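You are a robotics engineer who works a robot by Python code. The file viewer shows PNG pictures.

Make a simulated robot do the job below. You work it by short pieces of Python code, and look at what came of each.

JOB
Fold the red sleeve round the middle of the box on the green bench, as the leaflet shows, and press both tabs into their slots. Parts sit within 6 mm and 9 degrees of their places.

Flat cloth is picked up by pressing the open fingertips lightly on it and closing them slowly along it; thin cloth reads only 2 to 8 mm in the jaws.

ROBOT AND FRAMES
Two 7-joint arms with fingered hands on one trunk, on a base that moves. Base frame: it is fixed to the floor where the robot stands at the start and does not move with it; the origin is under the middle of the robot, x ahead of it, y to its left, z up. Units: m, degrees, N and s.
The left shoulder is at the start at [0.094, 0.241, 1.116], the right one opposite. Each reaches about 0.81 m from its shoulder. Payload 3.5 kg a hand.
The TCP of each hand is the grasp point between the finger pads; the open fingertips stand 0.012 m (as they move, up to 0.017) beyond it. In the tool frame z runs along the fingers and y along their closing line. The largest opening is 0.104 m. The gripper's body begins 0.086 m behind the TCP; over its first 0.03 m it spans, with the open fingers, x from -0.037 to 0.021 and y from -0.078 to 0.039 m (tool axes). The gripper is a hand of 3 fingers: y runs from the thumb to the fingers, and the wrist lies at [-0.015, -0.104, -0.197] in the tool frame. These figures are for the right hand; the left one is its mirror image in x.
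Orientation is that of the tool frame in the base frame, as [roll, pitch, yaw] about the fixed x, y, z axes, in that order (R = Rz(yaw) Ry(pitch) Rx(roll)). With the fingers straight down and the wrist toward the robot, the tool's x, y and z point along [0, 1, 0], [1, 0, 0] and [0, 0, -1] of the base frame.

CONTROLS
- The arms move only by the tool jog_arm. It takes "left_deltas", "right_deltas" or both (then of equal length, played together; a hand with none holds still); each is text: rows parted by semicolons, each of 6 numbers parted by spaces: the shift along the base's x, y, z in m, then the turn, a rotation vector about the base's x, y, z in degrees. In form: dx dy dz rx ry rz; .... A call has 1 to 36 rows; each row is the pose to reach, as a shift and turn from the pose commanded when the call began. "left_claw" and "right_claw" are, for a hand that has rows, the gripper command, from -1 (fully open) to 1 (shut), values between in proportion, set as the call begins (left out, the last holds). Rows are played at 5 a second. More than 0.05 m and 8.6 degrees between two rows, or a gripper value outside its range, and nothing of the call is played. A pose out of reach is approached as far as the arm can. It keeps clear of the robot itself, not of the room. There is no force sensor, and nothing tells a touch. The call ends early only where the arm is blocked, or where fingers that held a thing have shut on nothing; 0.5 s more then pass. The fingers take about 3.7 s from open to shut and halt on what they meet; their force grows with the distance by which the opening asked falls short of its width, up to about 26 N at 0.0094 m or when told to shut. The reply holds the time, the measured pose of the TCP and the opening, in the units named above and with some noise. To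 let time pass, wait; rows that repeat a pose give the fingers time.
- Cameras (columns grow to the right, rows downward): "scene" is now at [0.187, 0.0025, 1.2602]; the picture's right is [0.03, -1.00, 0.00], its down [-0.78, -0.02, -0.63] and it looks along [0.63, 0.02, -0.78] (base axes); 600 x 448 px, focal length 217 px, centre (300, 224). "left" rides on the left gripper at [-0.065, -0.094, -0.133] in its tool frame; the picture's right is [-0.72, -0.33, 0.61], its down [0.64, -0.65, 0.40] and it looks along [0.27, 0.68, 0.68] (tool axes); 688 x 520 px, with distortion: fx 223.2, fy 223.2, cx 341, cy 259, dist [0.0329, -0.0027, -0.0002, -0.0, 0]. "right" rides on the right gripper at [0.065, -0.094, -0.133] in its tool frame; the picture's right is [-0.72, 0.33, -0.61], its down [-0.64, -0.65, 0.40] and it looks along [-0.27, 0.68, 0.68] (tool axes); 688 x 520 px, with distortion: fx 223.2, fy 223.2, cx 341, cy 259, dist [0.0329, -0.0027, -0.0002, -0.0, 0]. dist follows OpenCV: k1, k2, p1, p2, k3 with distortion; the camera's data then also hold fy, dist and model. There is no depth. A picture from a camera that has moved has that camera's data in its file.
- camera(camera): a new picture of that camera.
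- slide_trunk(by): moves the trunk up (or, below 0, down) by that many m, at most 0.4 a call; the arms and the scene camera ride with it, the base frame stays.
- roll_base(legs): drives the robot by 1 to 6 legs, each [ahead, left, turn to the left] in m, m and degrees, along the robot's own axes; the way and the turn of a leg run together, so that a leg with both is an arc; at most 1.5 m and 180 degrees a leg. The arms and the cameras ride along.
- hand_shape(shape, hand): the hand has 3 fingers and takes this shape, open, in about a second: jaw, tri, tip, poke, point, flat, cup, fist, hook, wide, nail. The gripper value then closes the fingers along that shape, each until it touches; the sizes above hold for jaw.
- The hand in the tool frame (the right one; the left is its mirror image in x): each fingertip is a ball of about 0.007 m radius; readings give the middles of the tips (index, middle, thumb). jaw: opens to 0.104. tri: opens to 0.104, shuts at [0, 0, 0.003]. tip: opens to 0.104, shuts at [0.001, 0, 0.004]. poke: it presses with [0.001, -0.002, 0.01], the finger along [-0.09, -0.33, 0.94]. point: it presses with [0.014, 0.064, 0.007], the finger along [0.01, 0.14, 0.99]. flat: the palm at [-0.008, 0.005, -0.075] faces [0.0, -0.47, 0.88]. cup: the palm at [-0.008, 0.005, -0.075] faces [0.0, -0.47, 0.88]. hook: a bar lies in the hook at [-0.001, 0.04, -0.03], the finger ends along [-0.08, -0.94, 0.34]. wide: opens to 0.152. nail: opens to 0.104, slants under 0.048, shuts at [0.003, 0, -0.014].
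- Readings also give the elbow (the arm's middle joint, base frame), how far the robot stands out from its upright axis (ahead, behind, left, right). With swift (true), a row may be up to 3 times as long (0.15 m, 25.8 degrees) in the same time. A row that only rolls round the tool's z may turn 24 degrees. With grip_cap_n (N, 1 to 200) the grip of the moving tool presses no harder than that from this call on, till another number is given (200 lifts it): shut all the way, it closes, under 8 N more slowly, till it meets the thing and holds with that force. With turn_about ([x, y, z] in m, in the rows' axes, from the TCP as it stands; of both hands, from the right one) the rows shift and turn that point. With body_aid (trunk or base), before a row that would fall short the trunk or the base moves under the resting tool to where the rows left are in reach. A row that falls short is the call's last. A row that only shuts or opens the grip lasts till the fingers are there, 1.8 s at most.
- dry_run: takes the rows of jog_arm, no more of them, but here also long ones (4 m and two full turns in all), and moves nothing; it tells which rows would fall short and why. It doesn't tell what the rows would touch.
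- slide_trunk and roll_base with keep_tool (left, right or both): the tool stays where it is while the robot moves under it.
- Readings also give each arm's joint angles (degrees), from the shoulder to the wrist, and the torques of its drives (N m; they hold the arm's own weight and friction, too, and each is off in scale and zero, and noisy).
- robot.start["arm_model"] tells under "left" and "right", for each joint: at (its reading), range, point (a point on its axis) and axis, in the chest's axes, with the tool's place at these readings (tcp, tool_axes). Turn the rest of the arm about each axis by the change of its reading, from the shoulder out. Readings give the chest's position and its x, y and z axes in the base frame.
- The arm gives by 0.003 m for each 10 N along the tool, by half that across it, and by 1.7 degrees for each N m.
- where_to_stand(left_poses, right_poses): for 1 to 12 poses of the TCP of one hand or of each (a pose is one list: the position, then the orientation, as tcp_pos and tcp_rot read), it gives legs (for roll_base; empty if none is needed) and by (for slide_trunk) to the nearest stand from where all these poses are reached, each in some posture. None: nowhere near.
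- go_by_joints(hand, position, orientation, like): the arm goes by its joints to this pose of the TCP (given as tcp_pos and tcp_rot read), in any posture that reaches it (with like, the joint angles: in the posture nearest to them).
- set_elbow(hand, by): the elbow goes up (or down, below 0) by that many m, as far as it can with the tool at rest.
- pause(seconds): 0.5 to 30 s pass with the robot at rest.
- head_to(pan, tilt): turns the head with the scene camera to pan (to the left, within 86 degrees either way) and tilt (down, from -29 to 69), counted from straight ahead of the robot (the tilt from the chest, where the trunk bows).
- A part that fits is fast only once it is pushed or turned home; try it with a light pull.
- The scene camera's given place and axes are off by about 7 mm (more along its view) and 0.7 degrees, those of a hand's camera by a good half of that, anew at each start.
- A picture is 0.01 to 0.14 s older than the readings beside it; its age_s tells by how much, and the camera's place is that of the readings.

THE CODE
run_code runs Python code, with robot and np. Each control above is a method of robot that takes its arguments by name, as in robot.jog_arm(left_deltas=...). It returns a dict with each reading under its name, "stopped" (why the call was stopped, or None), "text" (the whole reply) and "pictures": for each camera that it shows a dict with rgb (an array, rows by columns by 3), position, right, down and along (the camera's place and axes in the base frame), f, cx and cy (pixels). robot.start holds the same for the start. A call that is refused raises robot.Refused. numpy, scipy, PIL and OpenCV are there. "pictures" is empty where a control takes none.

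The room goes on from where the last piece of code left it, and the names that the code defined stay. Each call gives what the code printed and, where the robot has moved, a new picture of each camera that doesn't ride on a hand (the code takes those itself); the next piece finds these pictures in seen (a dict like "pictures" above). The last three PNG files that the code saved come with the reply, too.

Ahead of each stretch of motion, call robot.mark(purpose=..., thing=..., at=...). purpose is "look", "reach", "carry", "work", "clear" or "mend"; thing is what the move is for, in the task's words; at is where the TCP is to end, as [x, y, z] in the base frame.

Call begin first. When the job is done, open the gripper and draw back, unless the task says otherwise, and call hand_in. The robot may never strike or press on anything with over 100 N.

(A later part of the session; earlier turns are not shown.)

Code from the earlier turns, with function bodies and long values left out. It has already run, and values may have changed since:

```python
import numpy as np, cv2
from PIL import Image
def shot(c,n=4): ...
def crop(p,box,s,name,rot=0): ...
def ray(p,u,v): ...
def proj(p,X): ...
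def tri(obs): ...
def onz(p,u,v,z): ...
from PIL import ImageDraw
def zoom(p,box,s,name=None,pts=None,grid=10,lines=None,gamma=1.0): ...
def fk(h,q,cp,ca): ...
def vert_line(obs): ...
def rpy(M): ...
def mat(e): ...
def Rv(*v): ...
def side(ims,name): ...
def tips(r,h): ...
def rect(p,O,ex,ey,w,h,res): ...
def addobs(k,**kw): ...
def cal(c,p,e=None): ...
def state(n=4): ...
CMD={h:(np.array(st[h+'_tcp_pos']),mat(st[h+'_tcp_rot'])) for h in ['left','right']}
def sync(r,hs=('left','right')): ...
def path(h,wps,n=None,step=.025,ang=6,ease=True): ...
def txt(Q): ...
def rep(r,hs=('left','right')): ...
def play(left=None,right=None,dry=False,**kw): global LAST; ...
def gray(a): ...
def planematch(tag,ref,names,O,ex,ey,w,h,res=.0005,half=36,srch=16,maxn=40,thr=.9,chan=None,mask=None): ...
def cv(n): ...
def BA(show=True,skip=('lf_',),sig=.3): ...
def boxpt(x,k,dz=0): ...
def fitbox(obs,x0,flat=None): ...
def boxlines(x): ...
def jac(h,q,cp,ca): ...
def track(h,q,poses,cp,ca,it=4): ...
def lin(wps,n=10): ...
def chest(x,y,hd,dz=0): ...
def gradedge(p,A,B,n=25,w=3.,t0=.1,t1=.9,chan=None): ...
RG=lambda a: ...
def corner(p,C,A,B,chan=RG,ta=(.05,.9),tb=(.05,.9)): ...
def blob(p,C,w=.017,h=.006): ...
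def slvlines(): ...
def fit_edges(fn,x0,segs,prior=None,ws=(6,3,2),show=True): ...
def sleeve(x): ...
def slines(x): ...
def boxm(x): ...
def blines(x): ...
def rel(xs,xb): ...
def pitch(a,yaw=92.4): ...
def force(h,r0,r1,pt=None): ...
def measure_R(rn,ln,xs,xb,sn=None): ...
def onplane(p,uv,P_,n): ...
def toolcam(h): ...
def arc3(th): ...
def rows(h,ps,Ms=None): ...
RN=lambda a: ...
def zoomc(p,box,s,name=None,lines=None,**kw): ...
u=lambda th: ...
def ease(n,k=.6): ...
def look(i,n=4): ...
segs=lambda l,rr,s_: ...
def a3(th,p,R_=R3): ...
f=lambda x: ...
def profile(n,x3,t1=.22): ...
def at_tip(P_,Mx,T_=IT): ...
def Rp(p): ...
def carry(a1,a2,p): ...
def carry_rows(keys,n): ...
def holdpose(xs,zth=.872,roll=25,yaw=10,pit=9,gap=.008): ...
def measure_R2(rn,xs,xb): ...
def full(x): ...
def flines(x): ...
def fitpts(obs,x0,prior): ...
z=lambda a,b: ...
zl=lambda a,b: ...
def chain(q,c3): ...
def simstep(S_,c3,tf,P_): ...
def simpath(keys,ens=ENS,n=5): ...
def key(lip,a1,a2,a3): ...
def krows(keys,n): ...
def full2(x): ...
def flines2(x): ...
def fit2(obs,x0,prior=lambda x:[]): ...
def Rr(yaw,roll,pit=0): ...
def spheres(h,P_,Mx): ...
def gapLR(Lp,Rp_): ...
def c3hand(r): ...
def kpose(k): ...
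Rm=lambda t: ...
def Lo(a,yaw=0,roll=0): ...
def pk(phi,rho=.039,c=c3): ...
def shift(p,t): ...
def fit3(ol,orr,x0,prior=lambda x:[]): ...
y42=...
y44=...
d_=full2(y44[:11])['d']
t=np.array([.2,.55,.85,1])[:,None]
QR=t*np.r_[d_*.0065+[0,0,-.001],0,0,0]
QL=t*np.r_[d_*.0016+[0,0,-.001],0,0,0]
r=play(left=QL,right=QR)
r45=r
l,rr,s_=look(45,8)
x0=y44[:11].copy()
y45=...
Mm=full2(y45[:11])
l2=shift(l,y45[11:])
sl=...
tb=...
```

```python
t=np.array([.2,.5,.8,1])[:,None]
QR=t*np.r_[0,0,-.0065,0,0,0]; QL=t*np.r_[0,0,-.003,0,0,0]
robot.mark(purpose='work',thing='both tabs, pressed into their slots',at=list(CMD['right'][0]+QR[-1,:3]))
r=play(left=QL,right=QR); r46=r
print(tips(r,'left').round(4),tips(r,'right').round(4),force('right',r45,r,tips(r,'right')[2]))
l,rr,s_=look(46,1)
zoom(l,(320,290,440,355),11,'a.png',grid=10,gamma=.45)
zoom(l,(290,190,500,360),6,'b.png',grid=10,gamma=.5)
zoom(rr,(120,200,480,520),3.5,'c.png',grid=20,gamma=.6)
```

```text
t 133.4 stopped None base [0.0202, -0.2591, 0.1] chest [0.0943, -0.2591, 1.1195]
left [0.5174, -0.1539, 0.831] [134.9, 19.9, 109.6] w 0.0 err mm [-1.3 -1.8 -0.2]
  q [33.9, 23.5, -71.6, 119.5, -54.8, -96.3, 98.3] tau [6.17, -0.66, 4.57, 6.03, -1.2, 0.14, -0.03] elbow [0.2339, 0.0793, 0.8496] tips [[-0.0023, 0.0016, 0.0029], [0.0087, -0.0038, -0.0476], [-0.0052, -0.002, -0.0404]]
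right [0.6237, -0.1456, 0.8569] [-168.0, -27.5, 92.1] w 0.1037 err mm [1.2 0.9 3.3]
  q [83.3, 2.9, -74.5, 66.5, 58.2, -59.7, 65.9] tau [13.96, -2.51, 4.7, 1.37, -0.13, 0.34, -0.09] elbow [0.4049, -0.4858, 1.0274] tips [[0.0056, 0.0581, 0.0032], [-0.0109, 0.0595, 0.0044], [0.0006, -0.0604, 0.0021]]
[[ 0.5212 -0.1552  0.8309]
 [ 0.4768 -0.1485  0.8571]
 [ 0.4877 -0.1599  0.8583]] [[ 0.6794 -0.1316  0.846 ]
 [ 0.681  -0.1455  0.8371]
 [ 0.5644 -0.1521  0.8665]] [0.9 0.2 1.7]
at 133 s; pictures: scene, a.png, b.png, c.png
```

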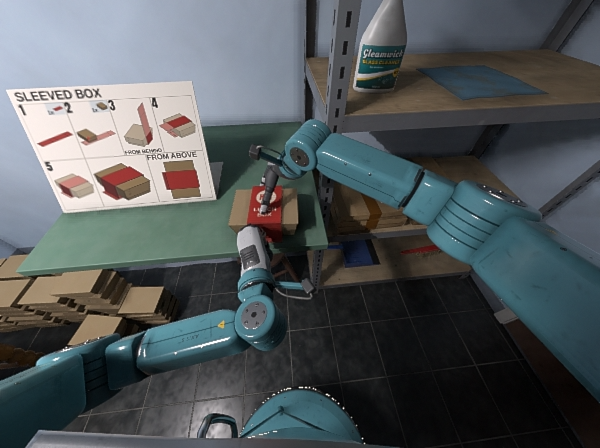

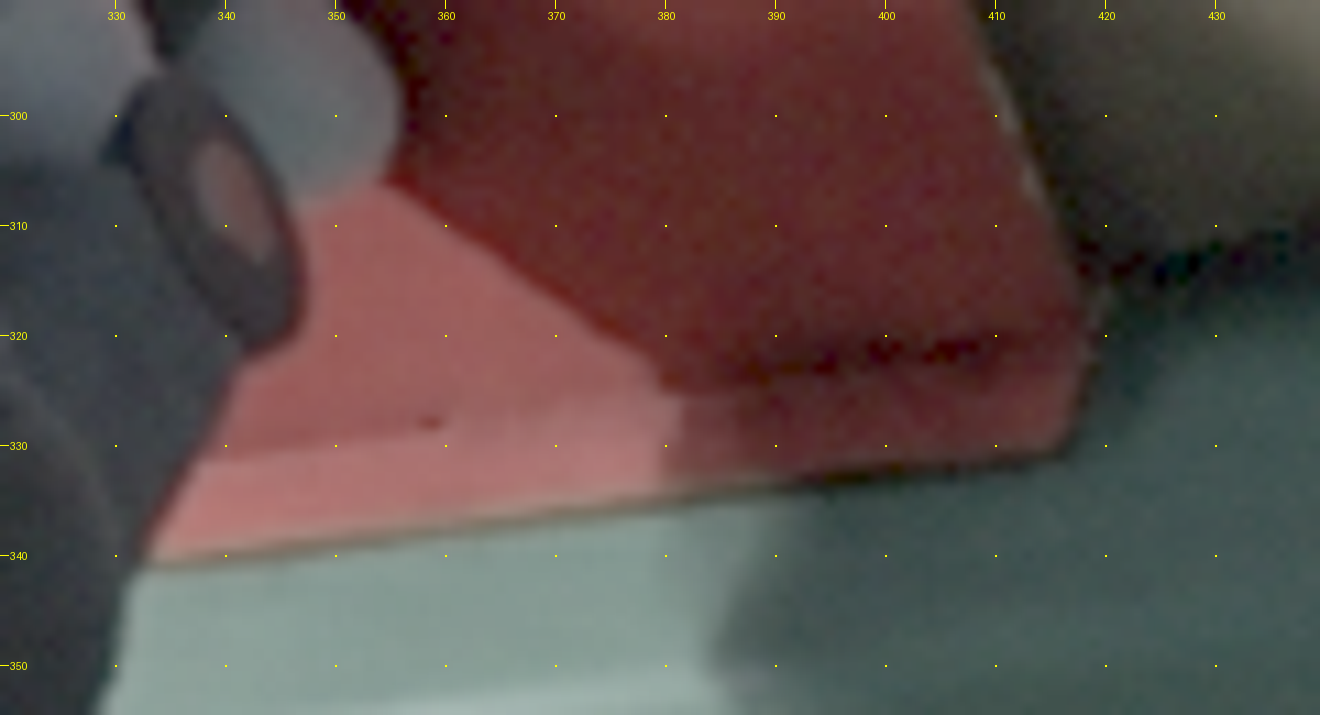

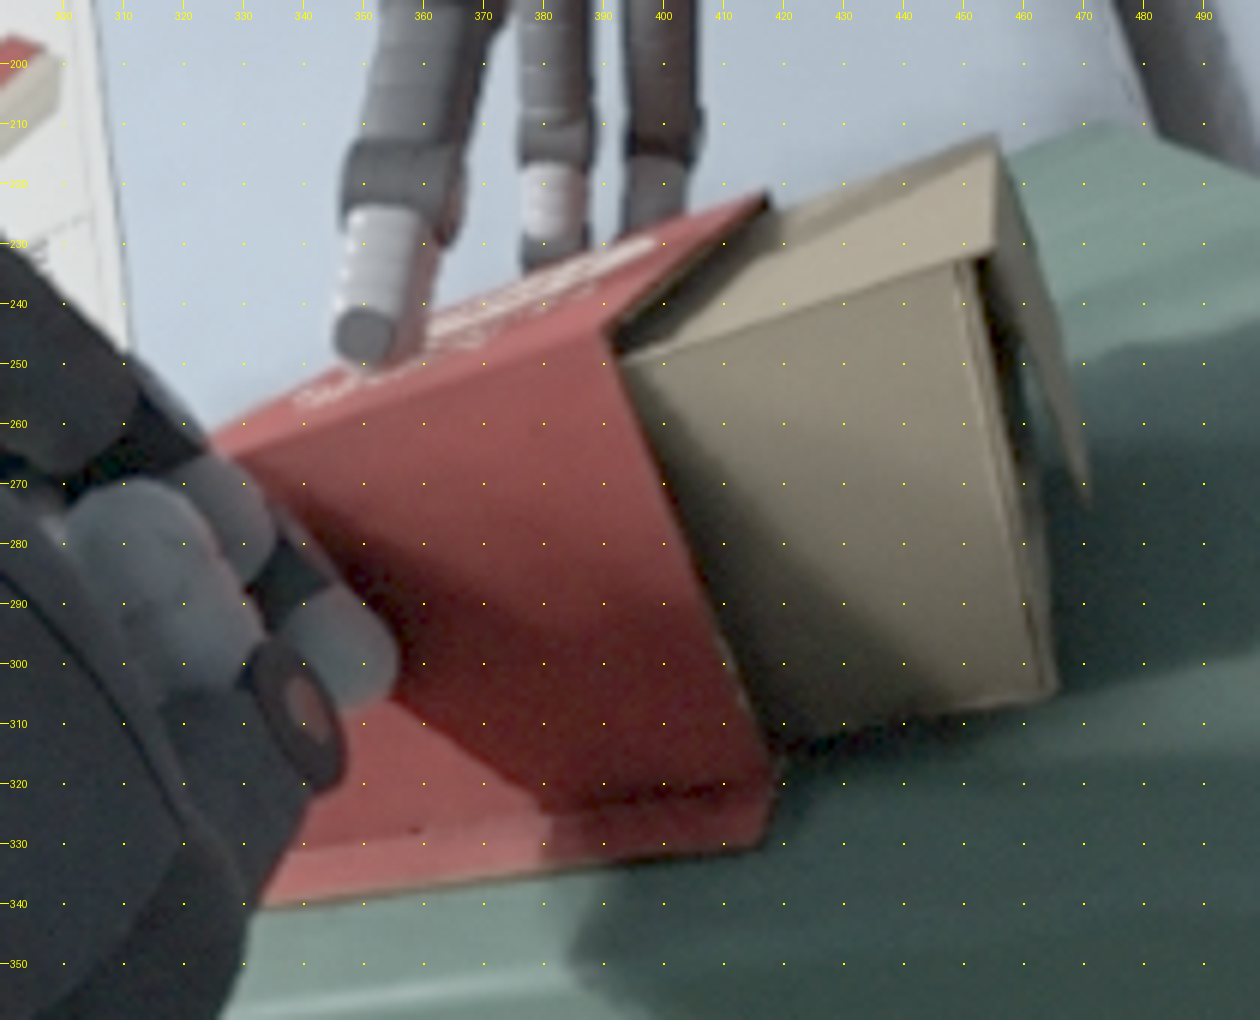

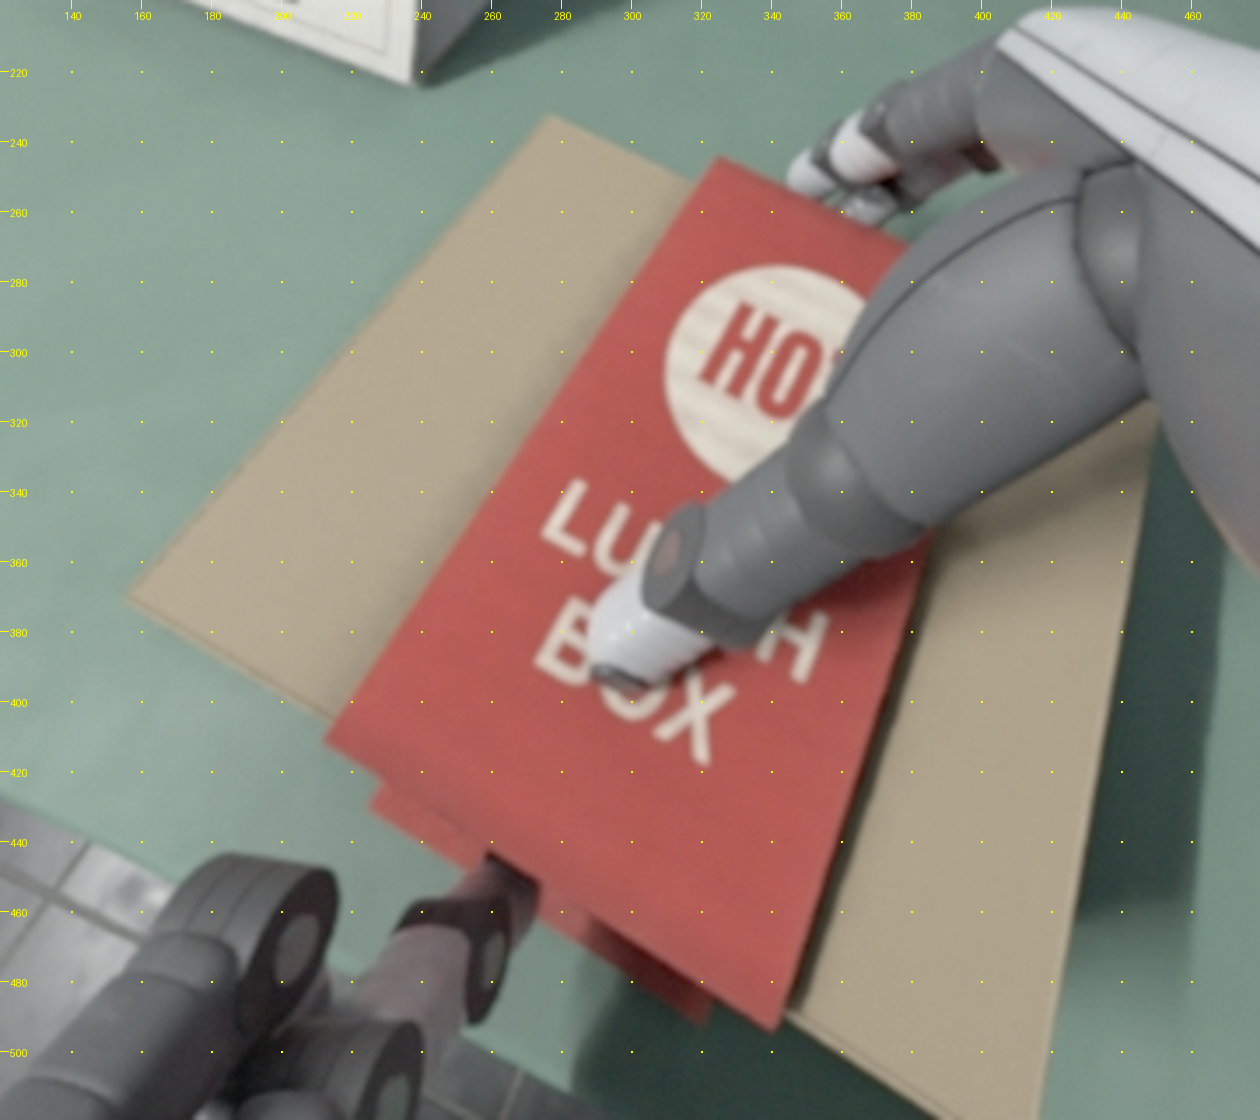

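```python
l,rr,s_=look(46,6)
t=np.array([.3,.7,1,1])[:,None]
QR=t*np.r_[0,0,-.006,0,0,0]
robot.mark(purpose='work',thing='both tabs, pressed home',at=list(CMD['right'][0]+QR[-1,:3]))
r=play(right=QR); r47=r
print(tips(r,'left').round(4),tips(r,'right').round(4),force('right',r45,r,tips(r,'right')[2]))
l,rr,s_=look(47,2)
side([zoom(cv(k),(325,215,435,345),8,grid=10,gamma=.45) for k in ['L46','L47']],'a.png')
zoom(rr,(120,200,480,520),3.5,'c.png',grid=20,gamma=.6)
```

```text
t 134.6 stopped None base [0.0203, -0.2591, 0.1] chest [0.0941, -0.2591, 1.1195]
right [0.6234, -0.1464, 0.8551] [-167.5, -27.6, 91.9] w 0.1037 err mm [0.9 0.1 7.5]
  q [83.0, 2.8, -74.3, 65.8, 58.7, -59.5, 65.2] tau [10.45, -2.36, 2.39, 1.58, -0.2, -0.24, -0.33] elbow [0.4036, -0.4882, 1.0218] tips [[0.0056, 0.0581, 0.0032], [-0.0109, 0.0595, 0.0044], [0.0018, -0.0605, 0.0014]]
[[ 0.5198 -0.1556  0.8299]
 [ 0.477  -0.1486  0.8572]
 [ 0.4879 -0.1599  0.8584]] [[ 0.679  -0.1323  0.8438]
 [ 0.6806 -0.1462  0.8348]
 [ 0.5642 -0.1522  0.8663]] [ 2.7 -0.6  7.9]
at 135 s; pictures: scene, a.png, c.png
```

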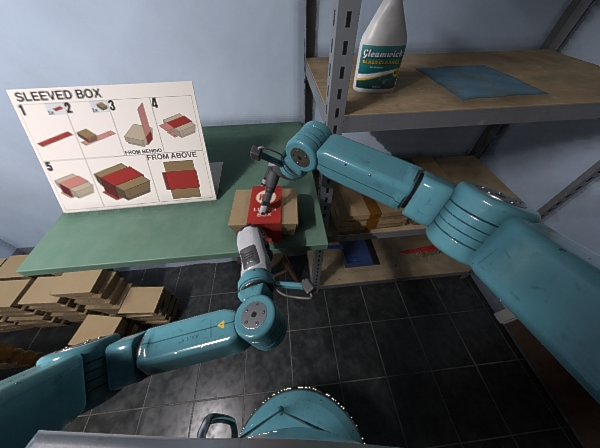

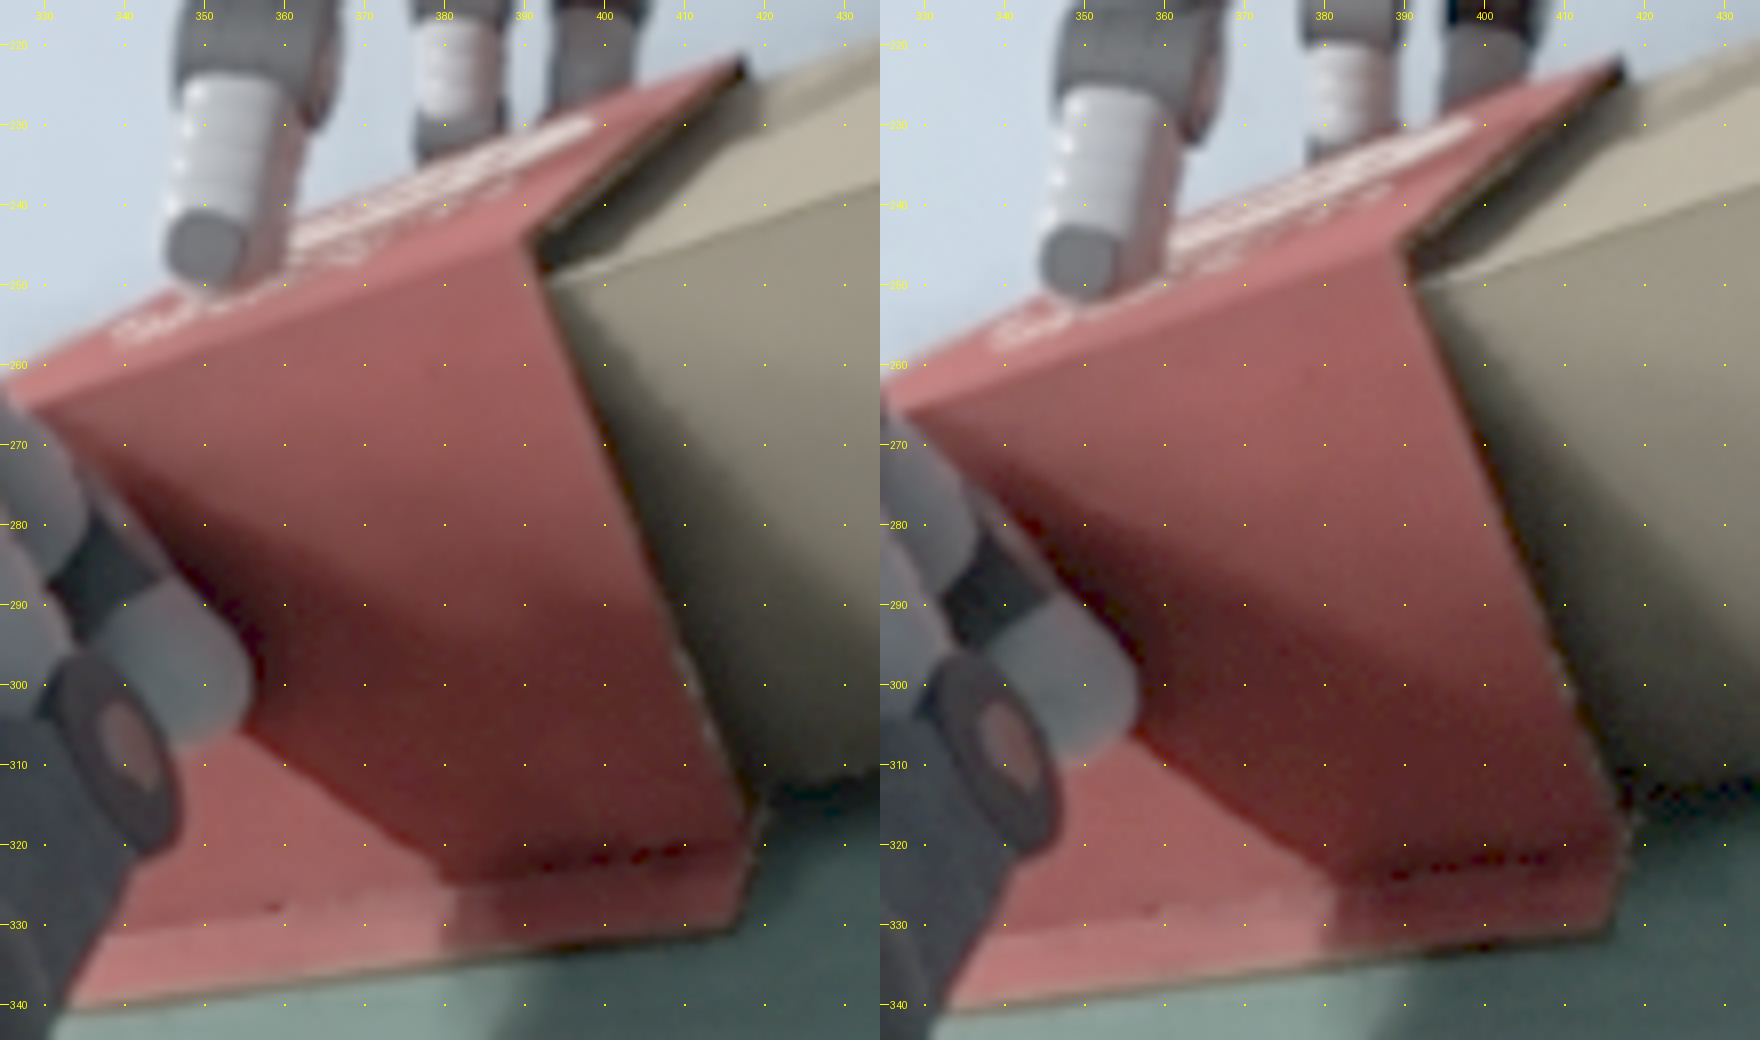

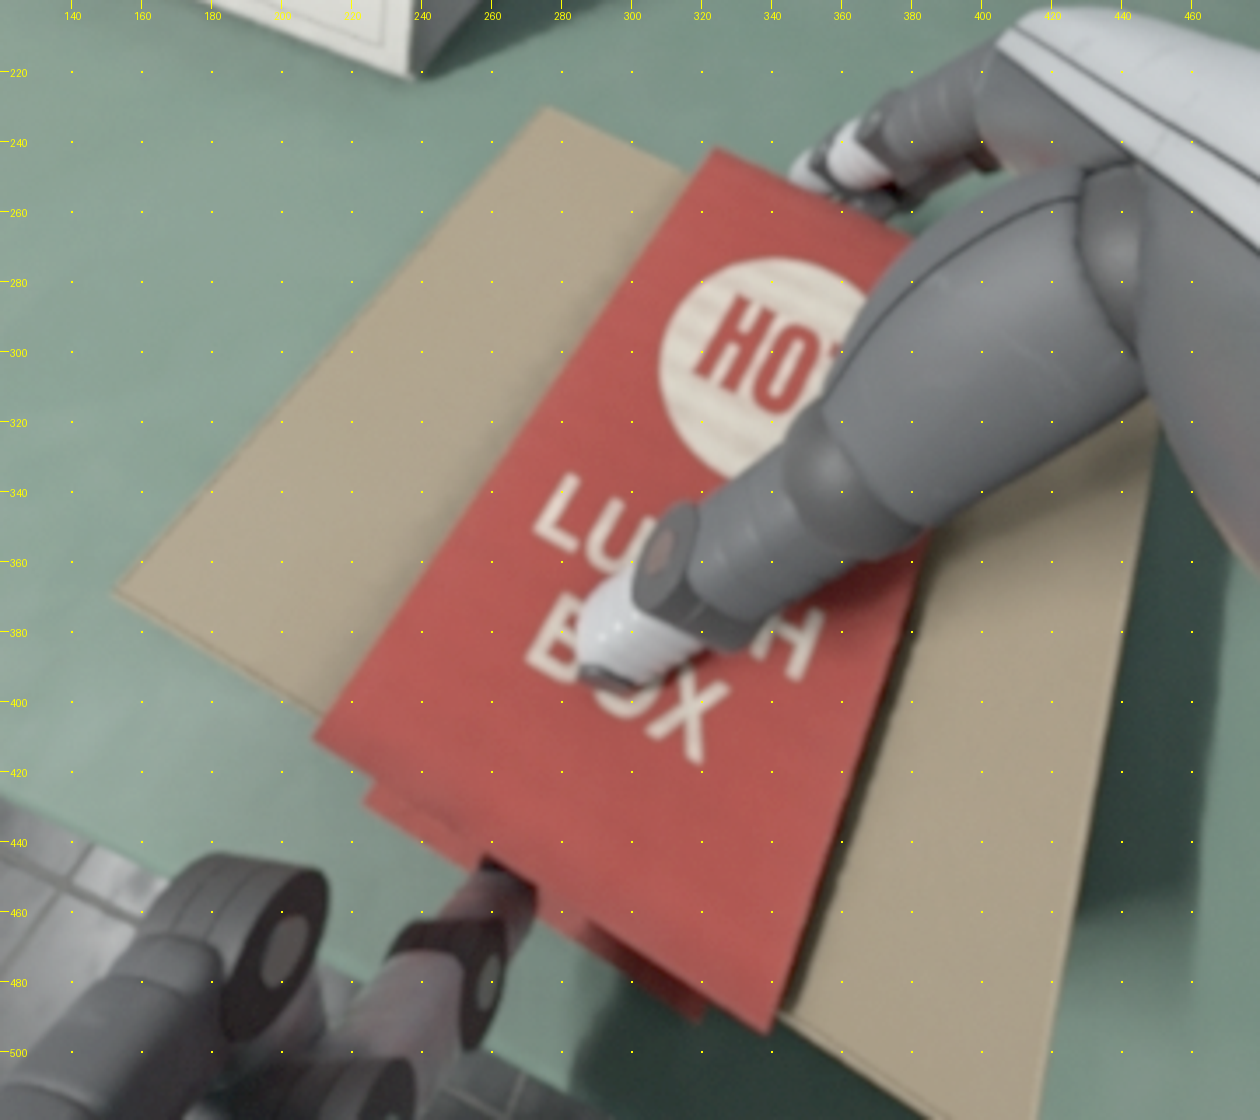

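```python
l,rr,s_=look(47,8)
x0=y45[:11].copy(); x0[4:8]=91,89,90,-4
y47=fit3([('c2R',(417,221.3)),('c3R',(388.3,245.3)),('fR',(417,319.5)),('nR',(415.5,330)),('NR',(455,230.8)),('FR',(455,211.3))],
 [('c3L',(208,410.3)),('c3R',(338.7,495.3)),('NL',(150.3,369)),('FL',(274.7,229)),('c2L',(323.7,241)),('nL',(222.3,428.5)),('nR',(319.3,492))],x0)
Mm=full2(y47[:11]); d_,e_=Mm['d'],Mm['e']
ims=[]
for z in (.857,.8615):
    O=Mm['c1']+.02*d_+.1*e_; O[2]=z
    im=Image.fromarray(rect(rr,O,-e_,-d_,.2,.18,.00025)); dr=ImageDraw.Draw(im)
    for a in (-.0825,-.04,.04,.0825): dr.line([(.1+a)/.00025,0,(.1+a)/.00025,720],fill=(0,255,255))
    for a in (0,.0055,.1305,.1358): dr.line([0,(.02+a)/.00025,800,(.02+a)/.00025],fill=(0,255,255))
    ims.append(im)
side(ims,'a.png')
```

```text
[ 1.4  0.3  0.4 -0.2 -0.1 -0.   0.   0.6 -1.1 -0.5  0.1 -0.  -0.5  0.5 -0.3 -0.6  0.6  0.7  0.2 -0.2  0.1 -0.1  0.3  0.4 -0.1 -0.4  0.4  0.8  0.  -0.1  0.2]
[ 0.5168 -0.1578  3.3999  0.2241 90.6959 88.5585 87.6271 -3.3445  1.9251  0.3258  0.838   0.0793 -0.4984  0.9961]
{'n': [0.5168, -0.1578, 0.804], 's': [0.5309, -0.1569, 0.8041], 'c1': [0.6665, -0.1489, 0.8046], 'c2': [0.6656, -0.1489, 0.8616], 'c3': [0.5306, -0.1569, 0.8628], 'f': [0.5278, -0.1571, 0.8061], 'bc': [0.595, -0.1512, 0.8581]}
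at 135 s; pictures: a.png
```

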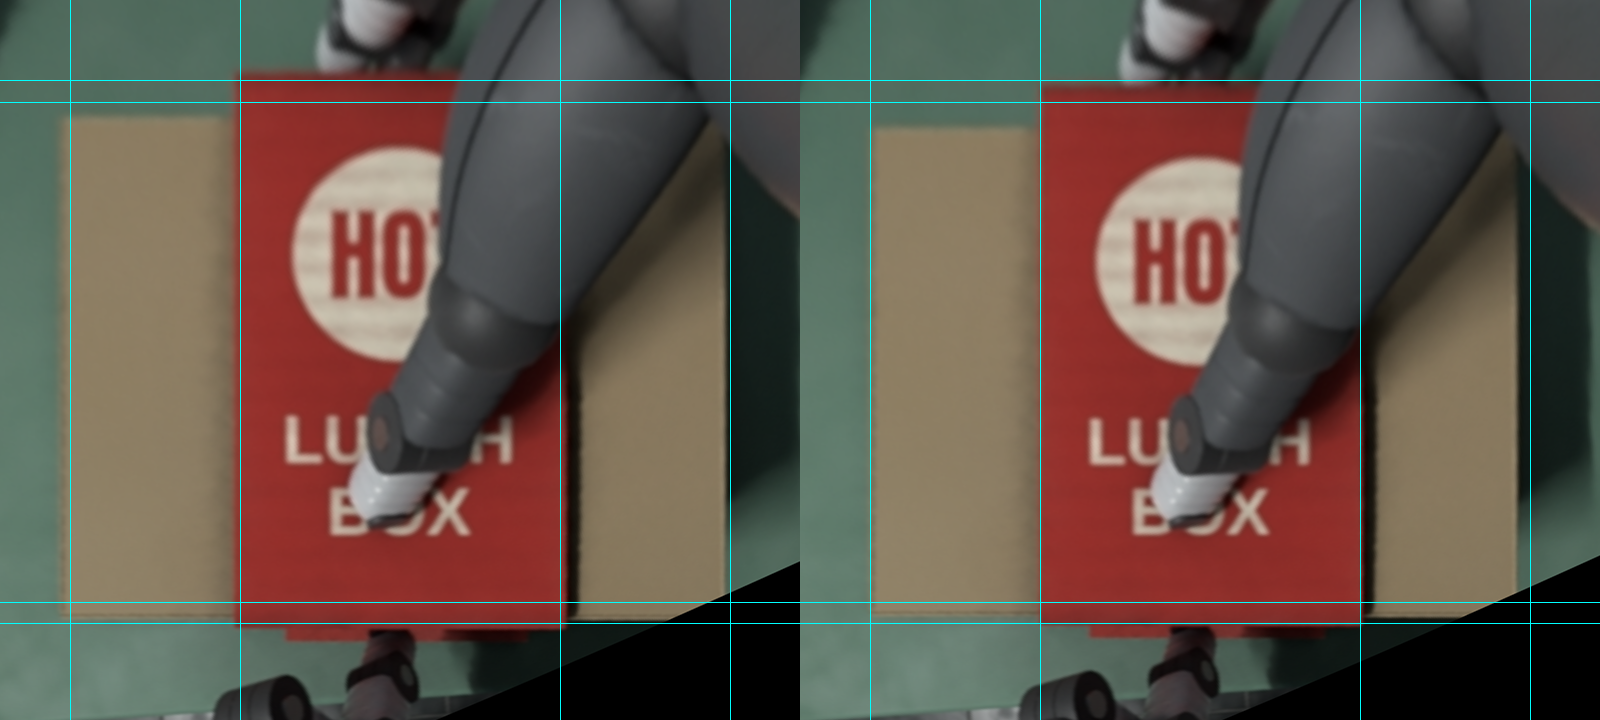

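```python
def stack(c,n): return np.mean([robot.camera(camera=c)['pictures'][c]['rgb'].astype(float) for i in range(n)],0)
def seam(a,box=(330,308,426,346),s=16):
    g=np.log(a[box[1]:box[3],box[0]:box[2]]@np.array([.3,.59,.11])+3); g=cv2.resize(g,None,fx=s,fy=s,interpolation=cv2.INTER_CUBIC)
    h=g-.75*cv2.GaussianBlur(g,(0,0),5*s); h=(h-np.median(h))*330+128
    return np.clip(h,0,255).astype(np.uint8)
A47=stack('left',24)
Image.fromarray(np.vstack([seam(cv('L45')['rgb']),seam(cv('L46')['rgb']),seam(A47)])).save('a.png')
```

```text
at 135 s; pictures: a.png
```

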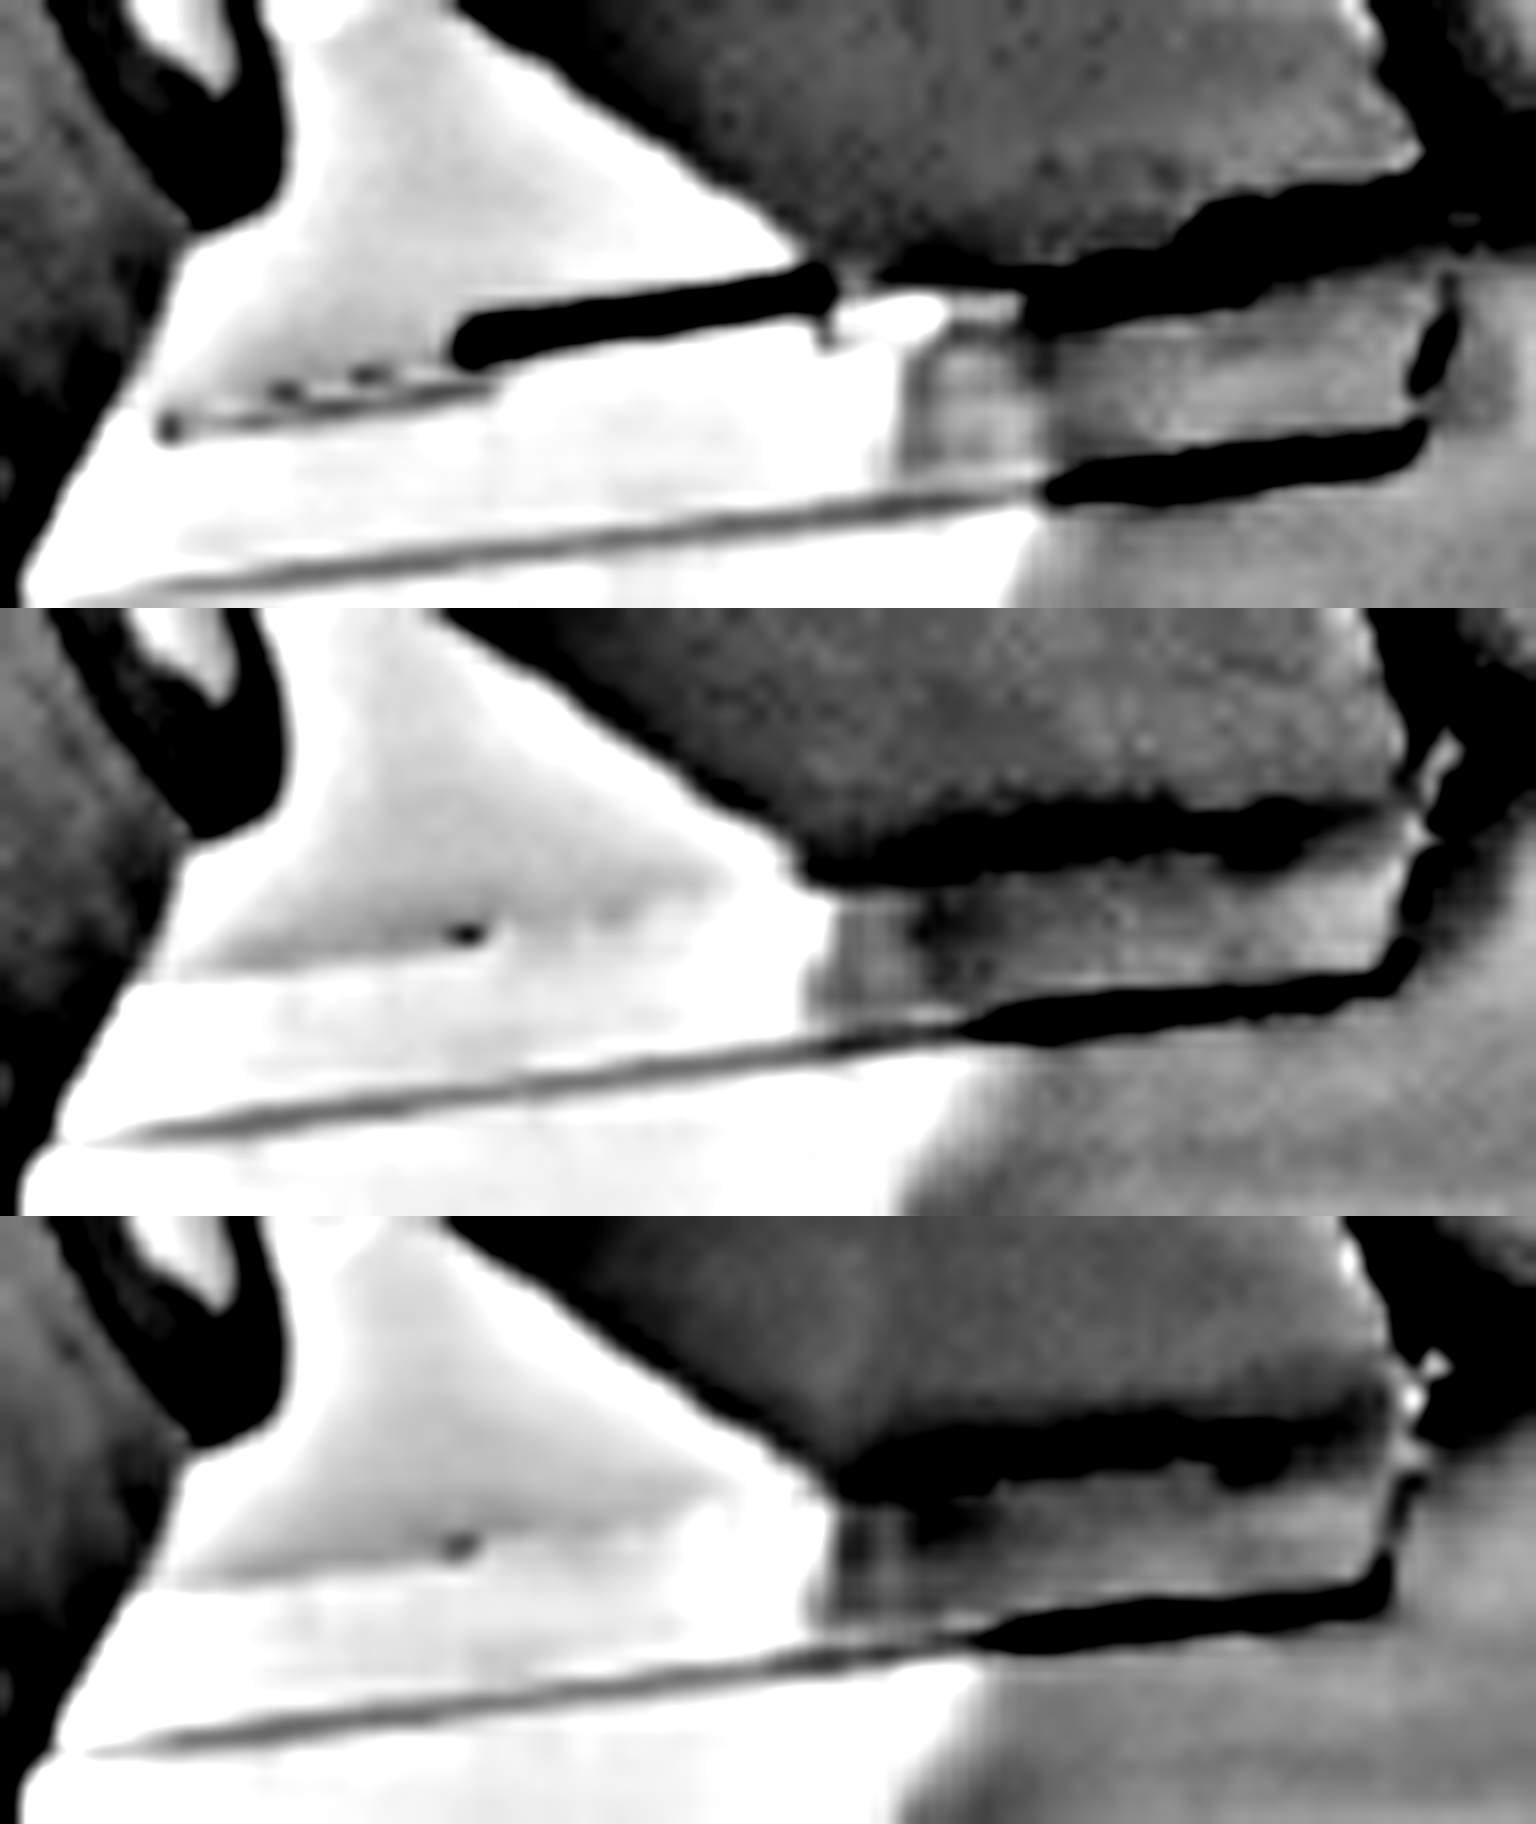

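```python
t=np.array([.3,.7,1,1])[:,None]
QR=t*np.r_[.002,0,-.010,0,0,0]
robot.mark(purpose='work',thing='both tabs, pressed home',at=list(CMD['right'][0]+QR[-1,:3]))
r=play(right=QR); r48=r
print(tips(r,'left').round(4),tips(r,'right').round(4),force('right',r45,r,tips(r,'right')[2]))
l,rr,s_=look(48,2)
side([zoom(cv(k),(325,215,435,345),8,grid=10,gamma=.45) for k in ['L47','L48']],'a.png')
zoom(rr,(120,200,480,520),3.5,'c.png',grid=20,gamma=.6)
```

```text
t 135.9 stopped None base [0.0202, -0.2591, 0.1] chest [0.0943, -0.2587, 1.1193]
right [0.6251, -0.1453, 0.8507] [-165.8, -28.1, 91.4] w 0.0968 err mm [ 0.6  1.2 13.1]
  q [82.8, 1.8, -73.7, 63.1, 60.7, -59.4, 62.9] tau [5.08, -1.12, -2.48, -0.79, -1.32, -1.01, -0.94] elbow [0.4058, -0.4798, 1.0246] tips [[0.0056, 0.0581, 0.0032], [-0.0109, 0.0595, 0.0044], [0.0025, -0.0631, 0.0001]]
[[ 0.5178 -0.1549  0.83  ]
 [ 0.475  -0.1478  0.8573]
 [ 0.4859 -0.1591  0.8585]] [[ 0.6803 -0.1308  0.838 ]
 [ 0.6817 -0.1446  0.8289]
 [ 0.564  -0.1518  0.8654]] [ 0.9 -2.  22.1]
at 140 s; pictures: scene, a.png, c.png
```

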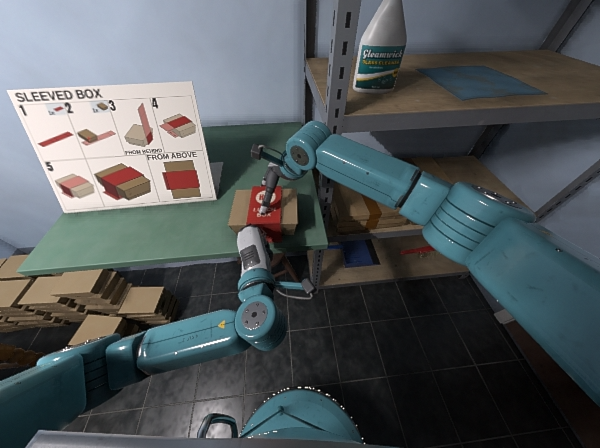

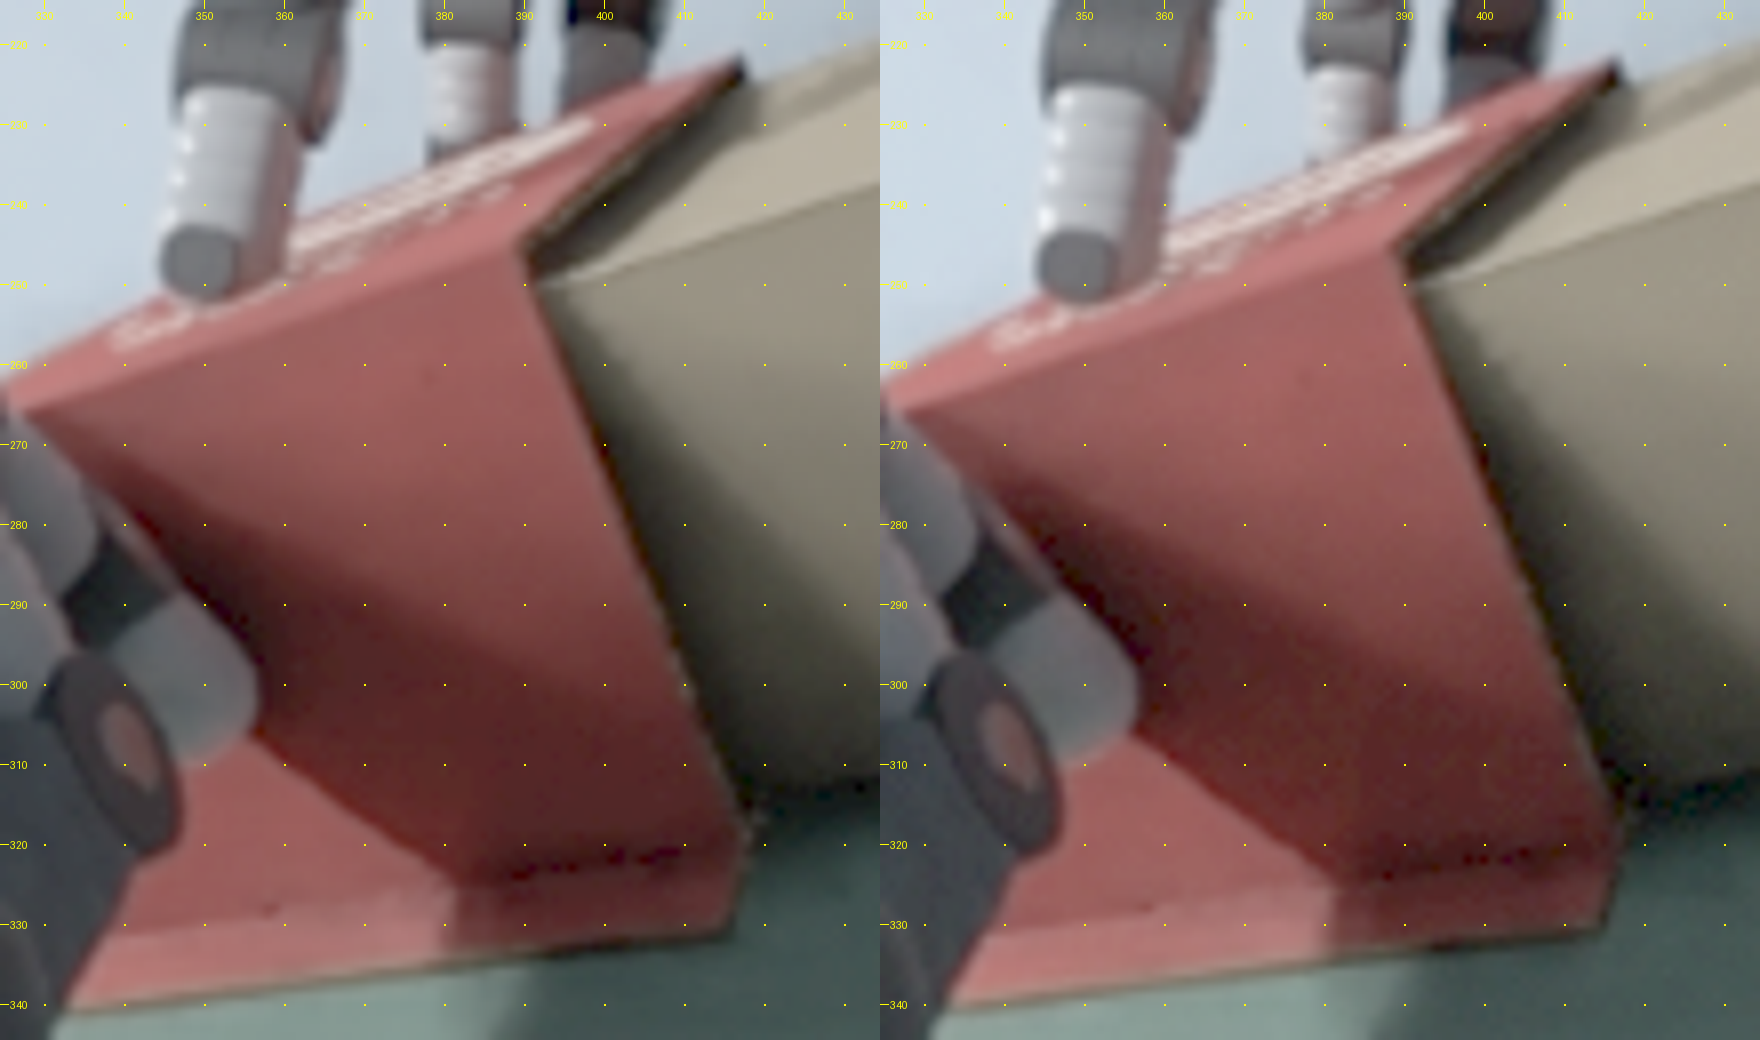

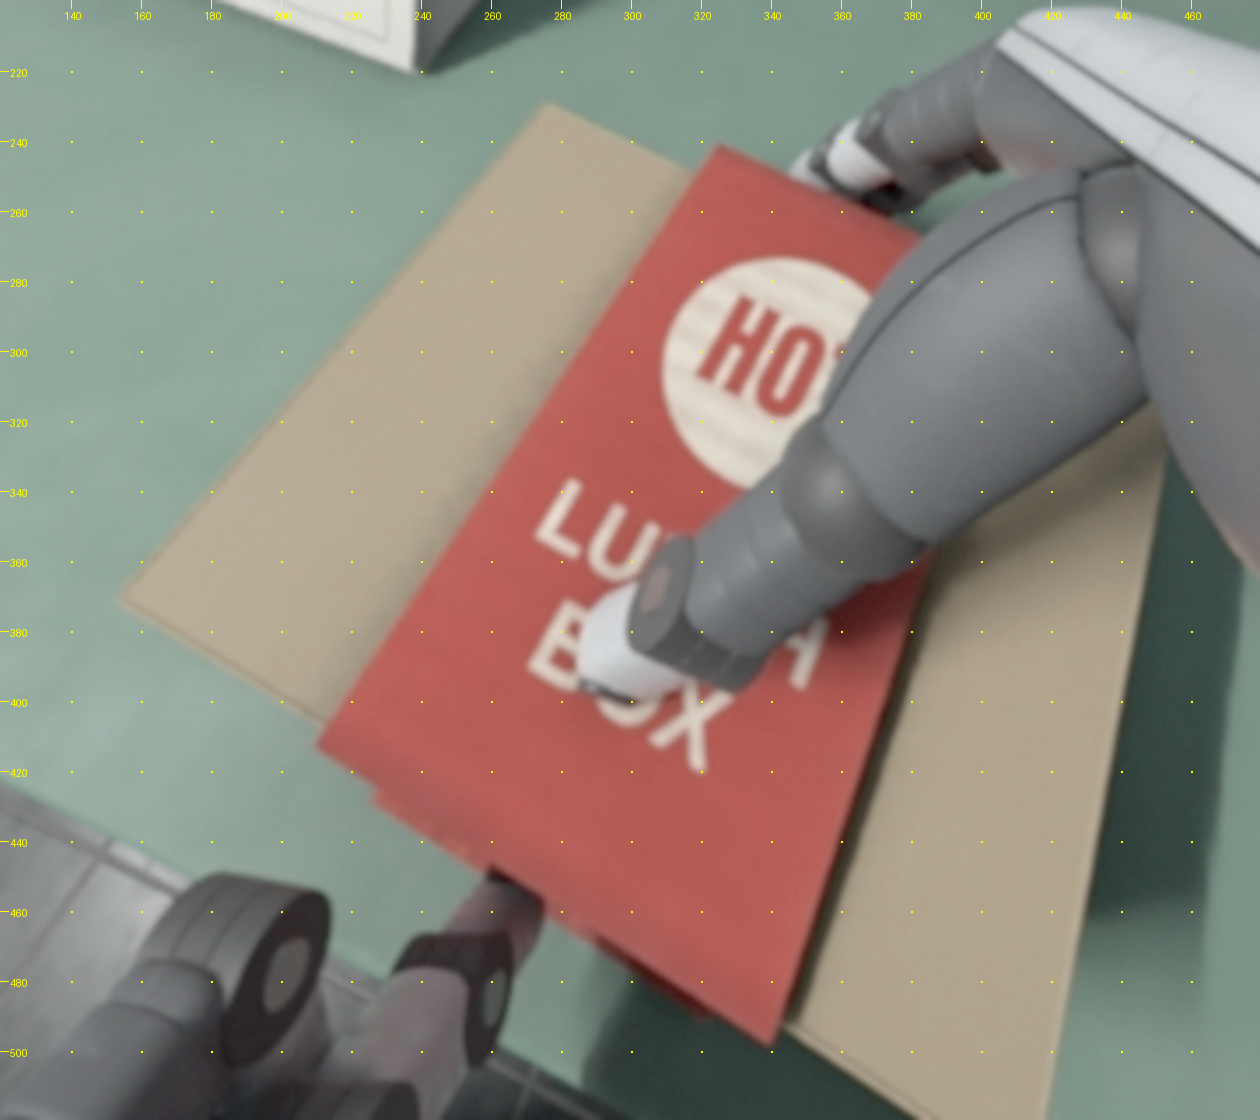

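```python
PL,RL=CMD['left']; PR,RR_=CMD['right']
n=7
QL=path('left',[(PL+[-.0035,0,.003],RL),(PL+[-.0035,-.001,.018],RL)],n=n)
QR=path('right',[(PR+[-.002,0,.019],RR_),(PR+[-.006,0,.027],RR_)],n=n)
robot.mark(purpose='reach',thing='red sleeve, for a light pull on the tabs',at=list(PL+QL[-1,:3]))
r=play(left=QL,right=QR); r49=r
print(tips(r,'left').round(4),tips(r,'right').round(4),force('right',r45,r,tips(r,'right')[2]))
l,rr,s_=look(49,1)
zoom(l,(290,195,510,385),6,'b.png',grid=10,gamma=.5)
zoom(rr,(120,200,480,520),3.5,'c.png',grid=20,gamma=.6)
```

```text
t 142.2 stopped None base [0.0203, -0.2591, 0.1] chest [0.0964, -0.2572, 1.1203]
left [0.515, -0.155, 0.85] [134.9, 19.8, 109.8] w 0.0 err mm [-0.2 -1.9  0.8]
  q [35.2, 23.1, -71.6, 122.6, -54.1, -98.7, 95.2] tau [5.65, -0.58, 4.24, 5.96, -1.01, 0.44, 0.09] elbow [0.2405, 0.0757, 0.8546] tips [[-0.0019, -0.0004, 0.0024], [0.0087, -0.0038, -0.0476], [-0.0052, -0.002, -0.0404]]
right [0.6189, -0.1472, 0.8677] [-168.1, -27.3, 91.9] w 0.0986 err mm [ 0.4 -0.7  3.1]
  q [83.6, 3.6, -73.7, 69.1, 57.3, -61.7, 67.6] tau [14.99, -1.49, 5.53, 2.03, -0.2, 0.53, 0.04] elbow [0.4054, -0.4913, 1.0292] tips [[0.0056, 0.0581, 0.0032], [-0.0109, 0.0595, 0.0044], [0.0001, -0.0593, 0.0018]]
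[[ 0.5172 -0.1568  0.8488]
 [ 0.4744 -0.1498  0.8761]
 [ 0.4853 -0.1611  0.8773]] [[ 0.6747 -0.1334  0.8568]
 [ 0.6763 -0.1474  0.848 ]
 [ 0.5607 -0.1538  0.877 ]] [ 0.1  0.7 -0.8]
at 142 s; pictures: scene, b.png, c.png
```

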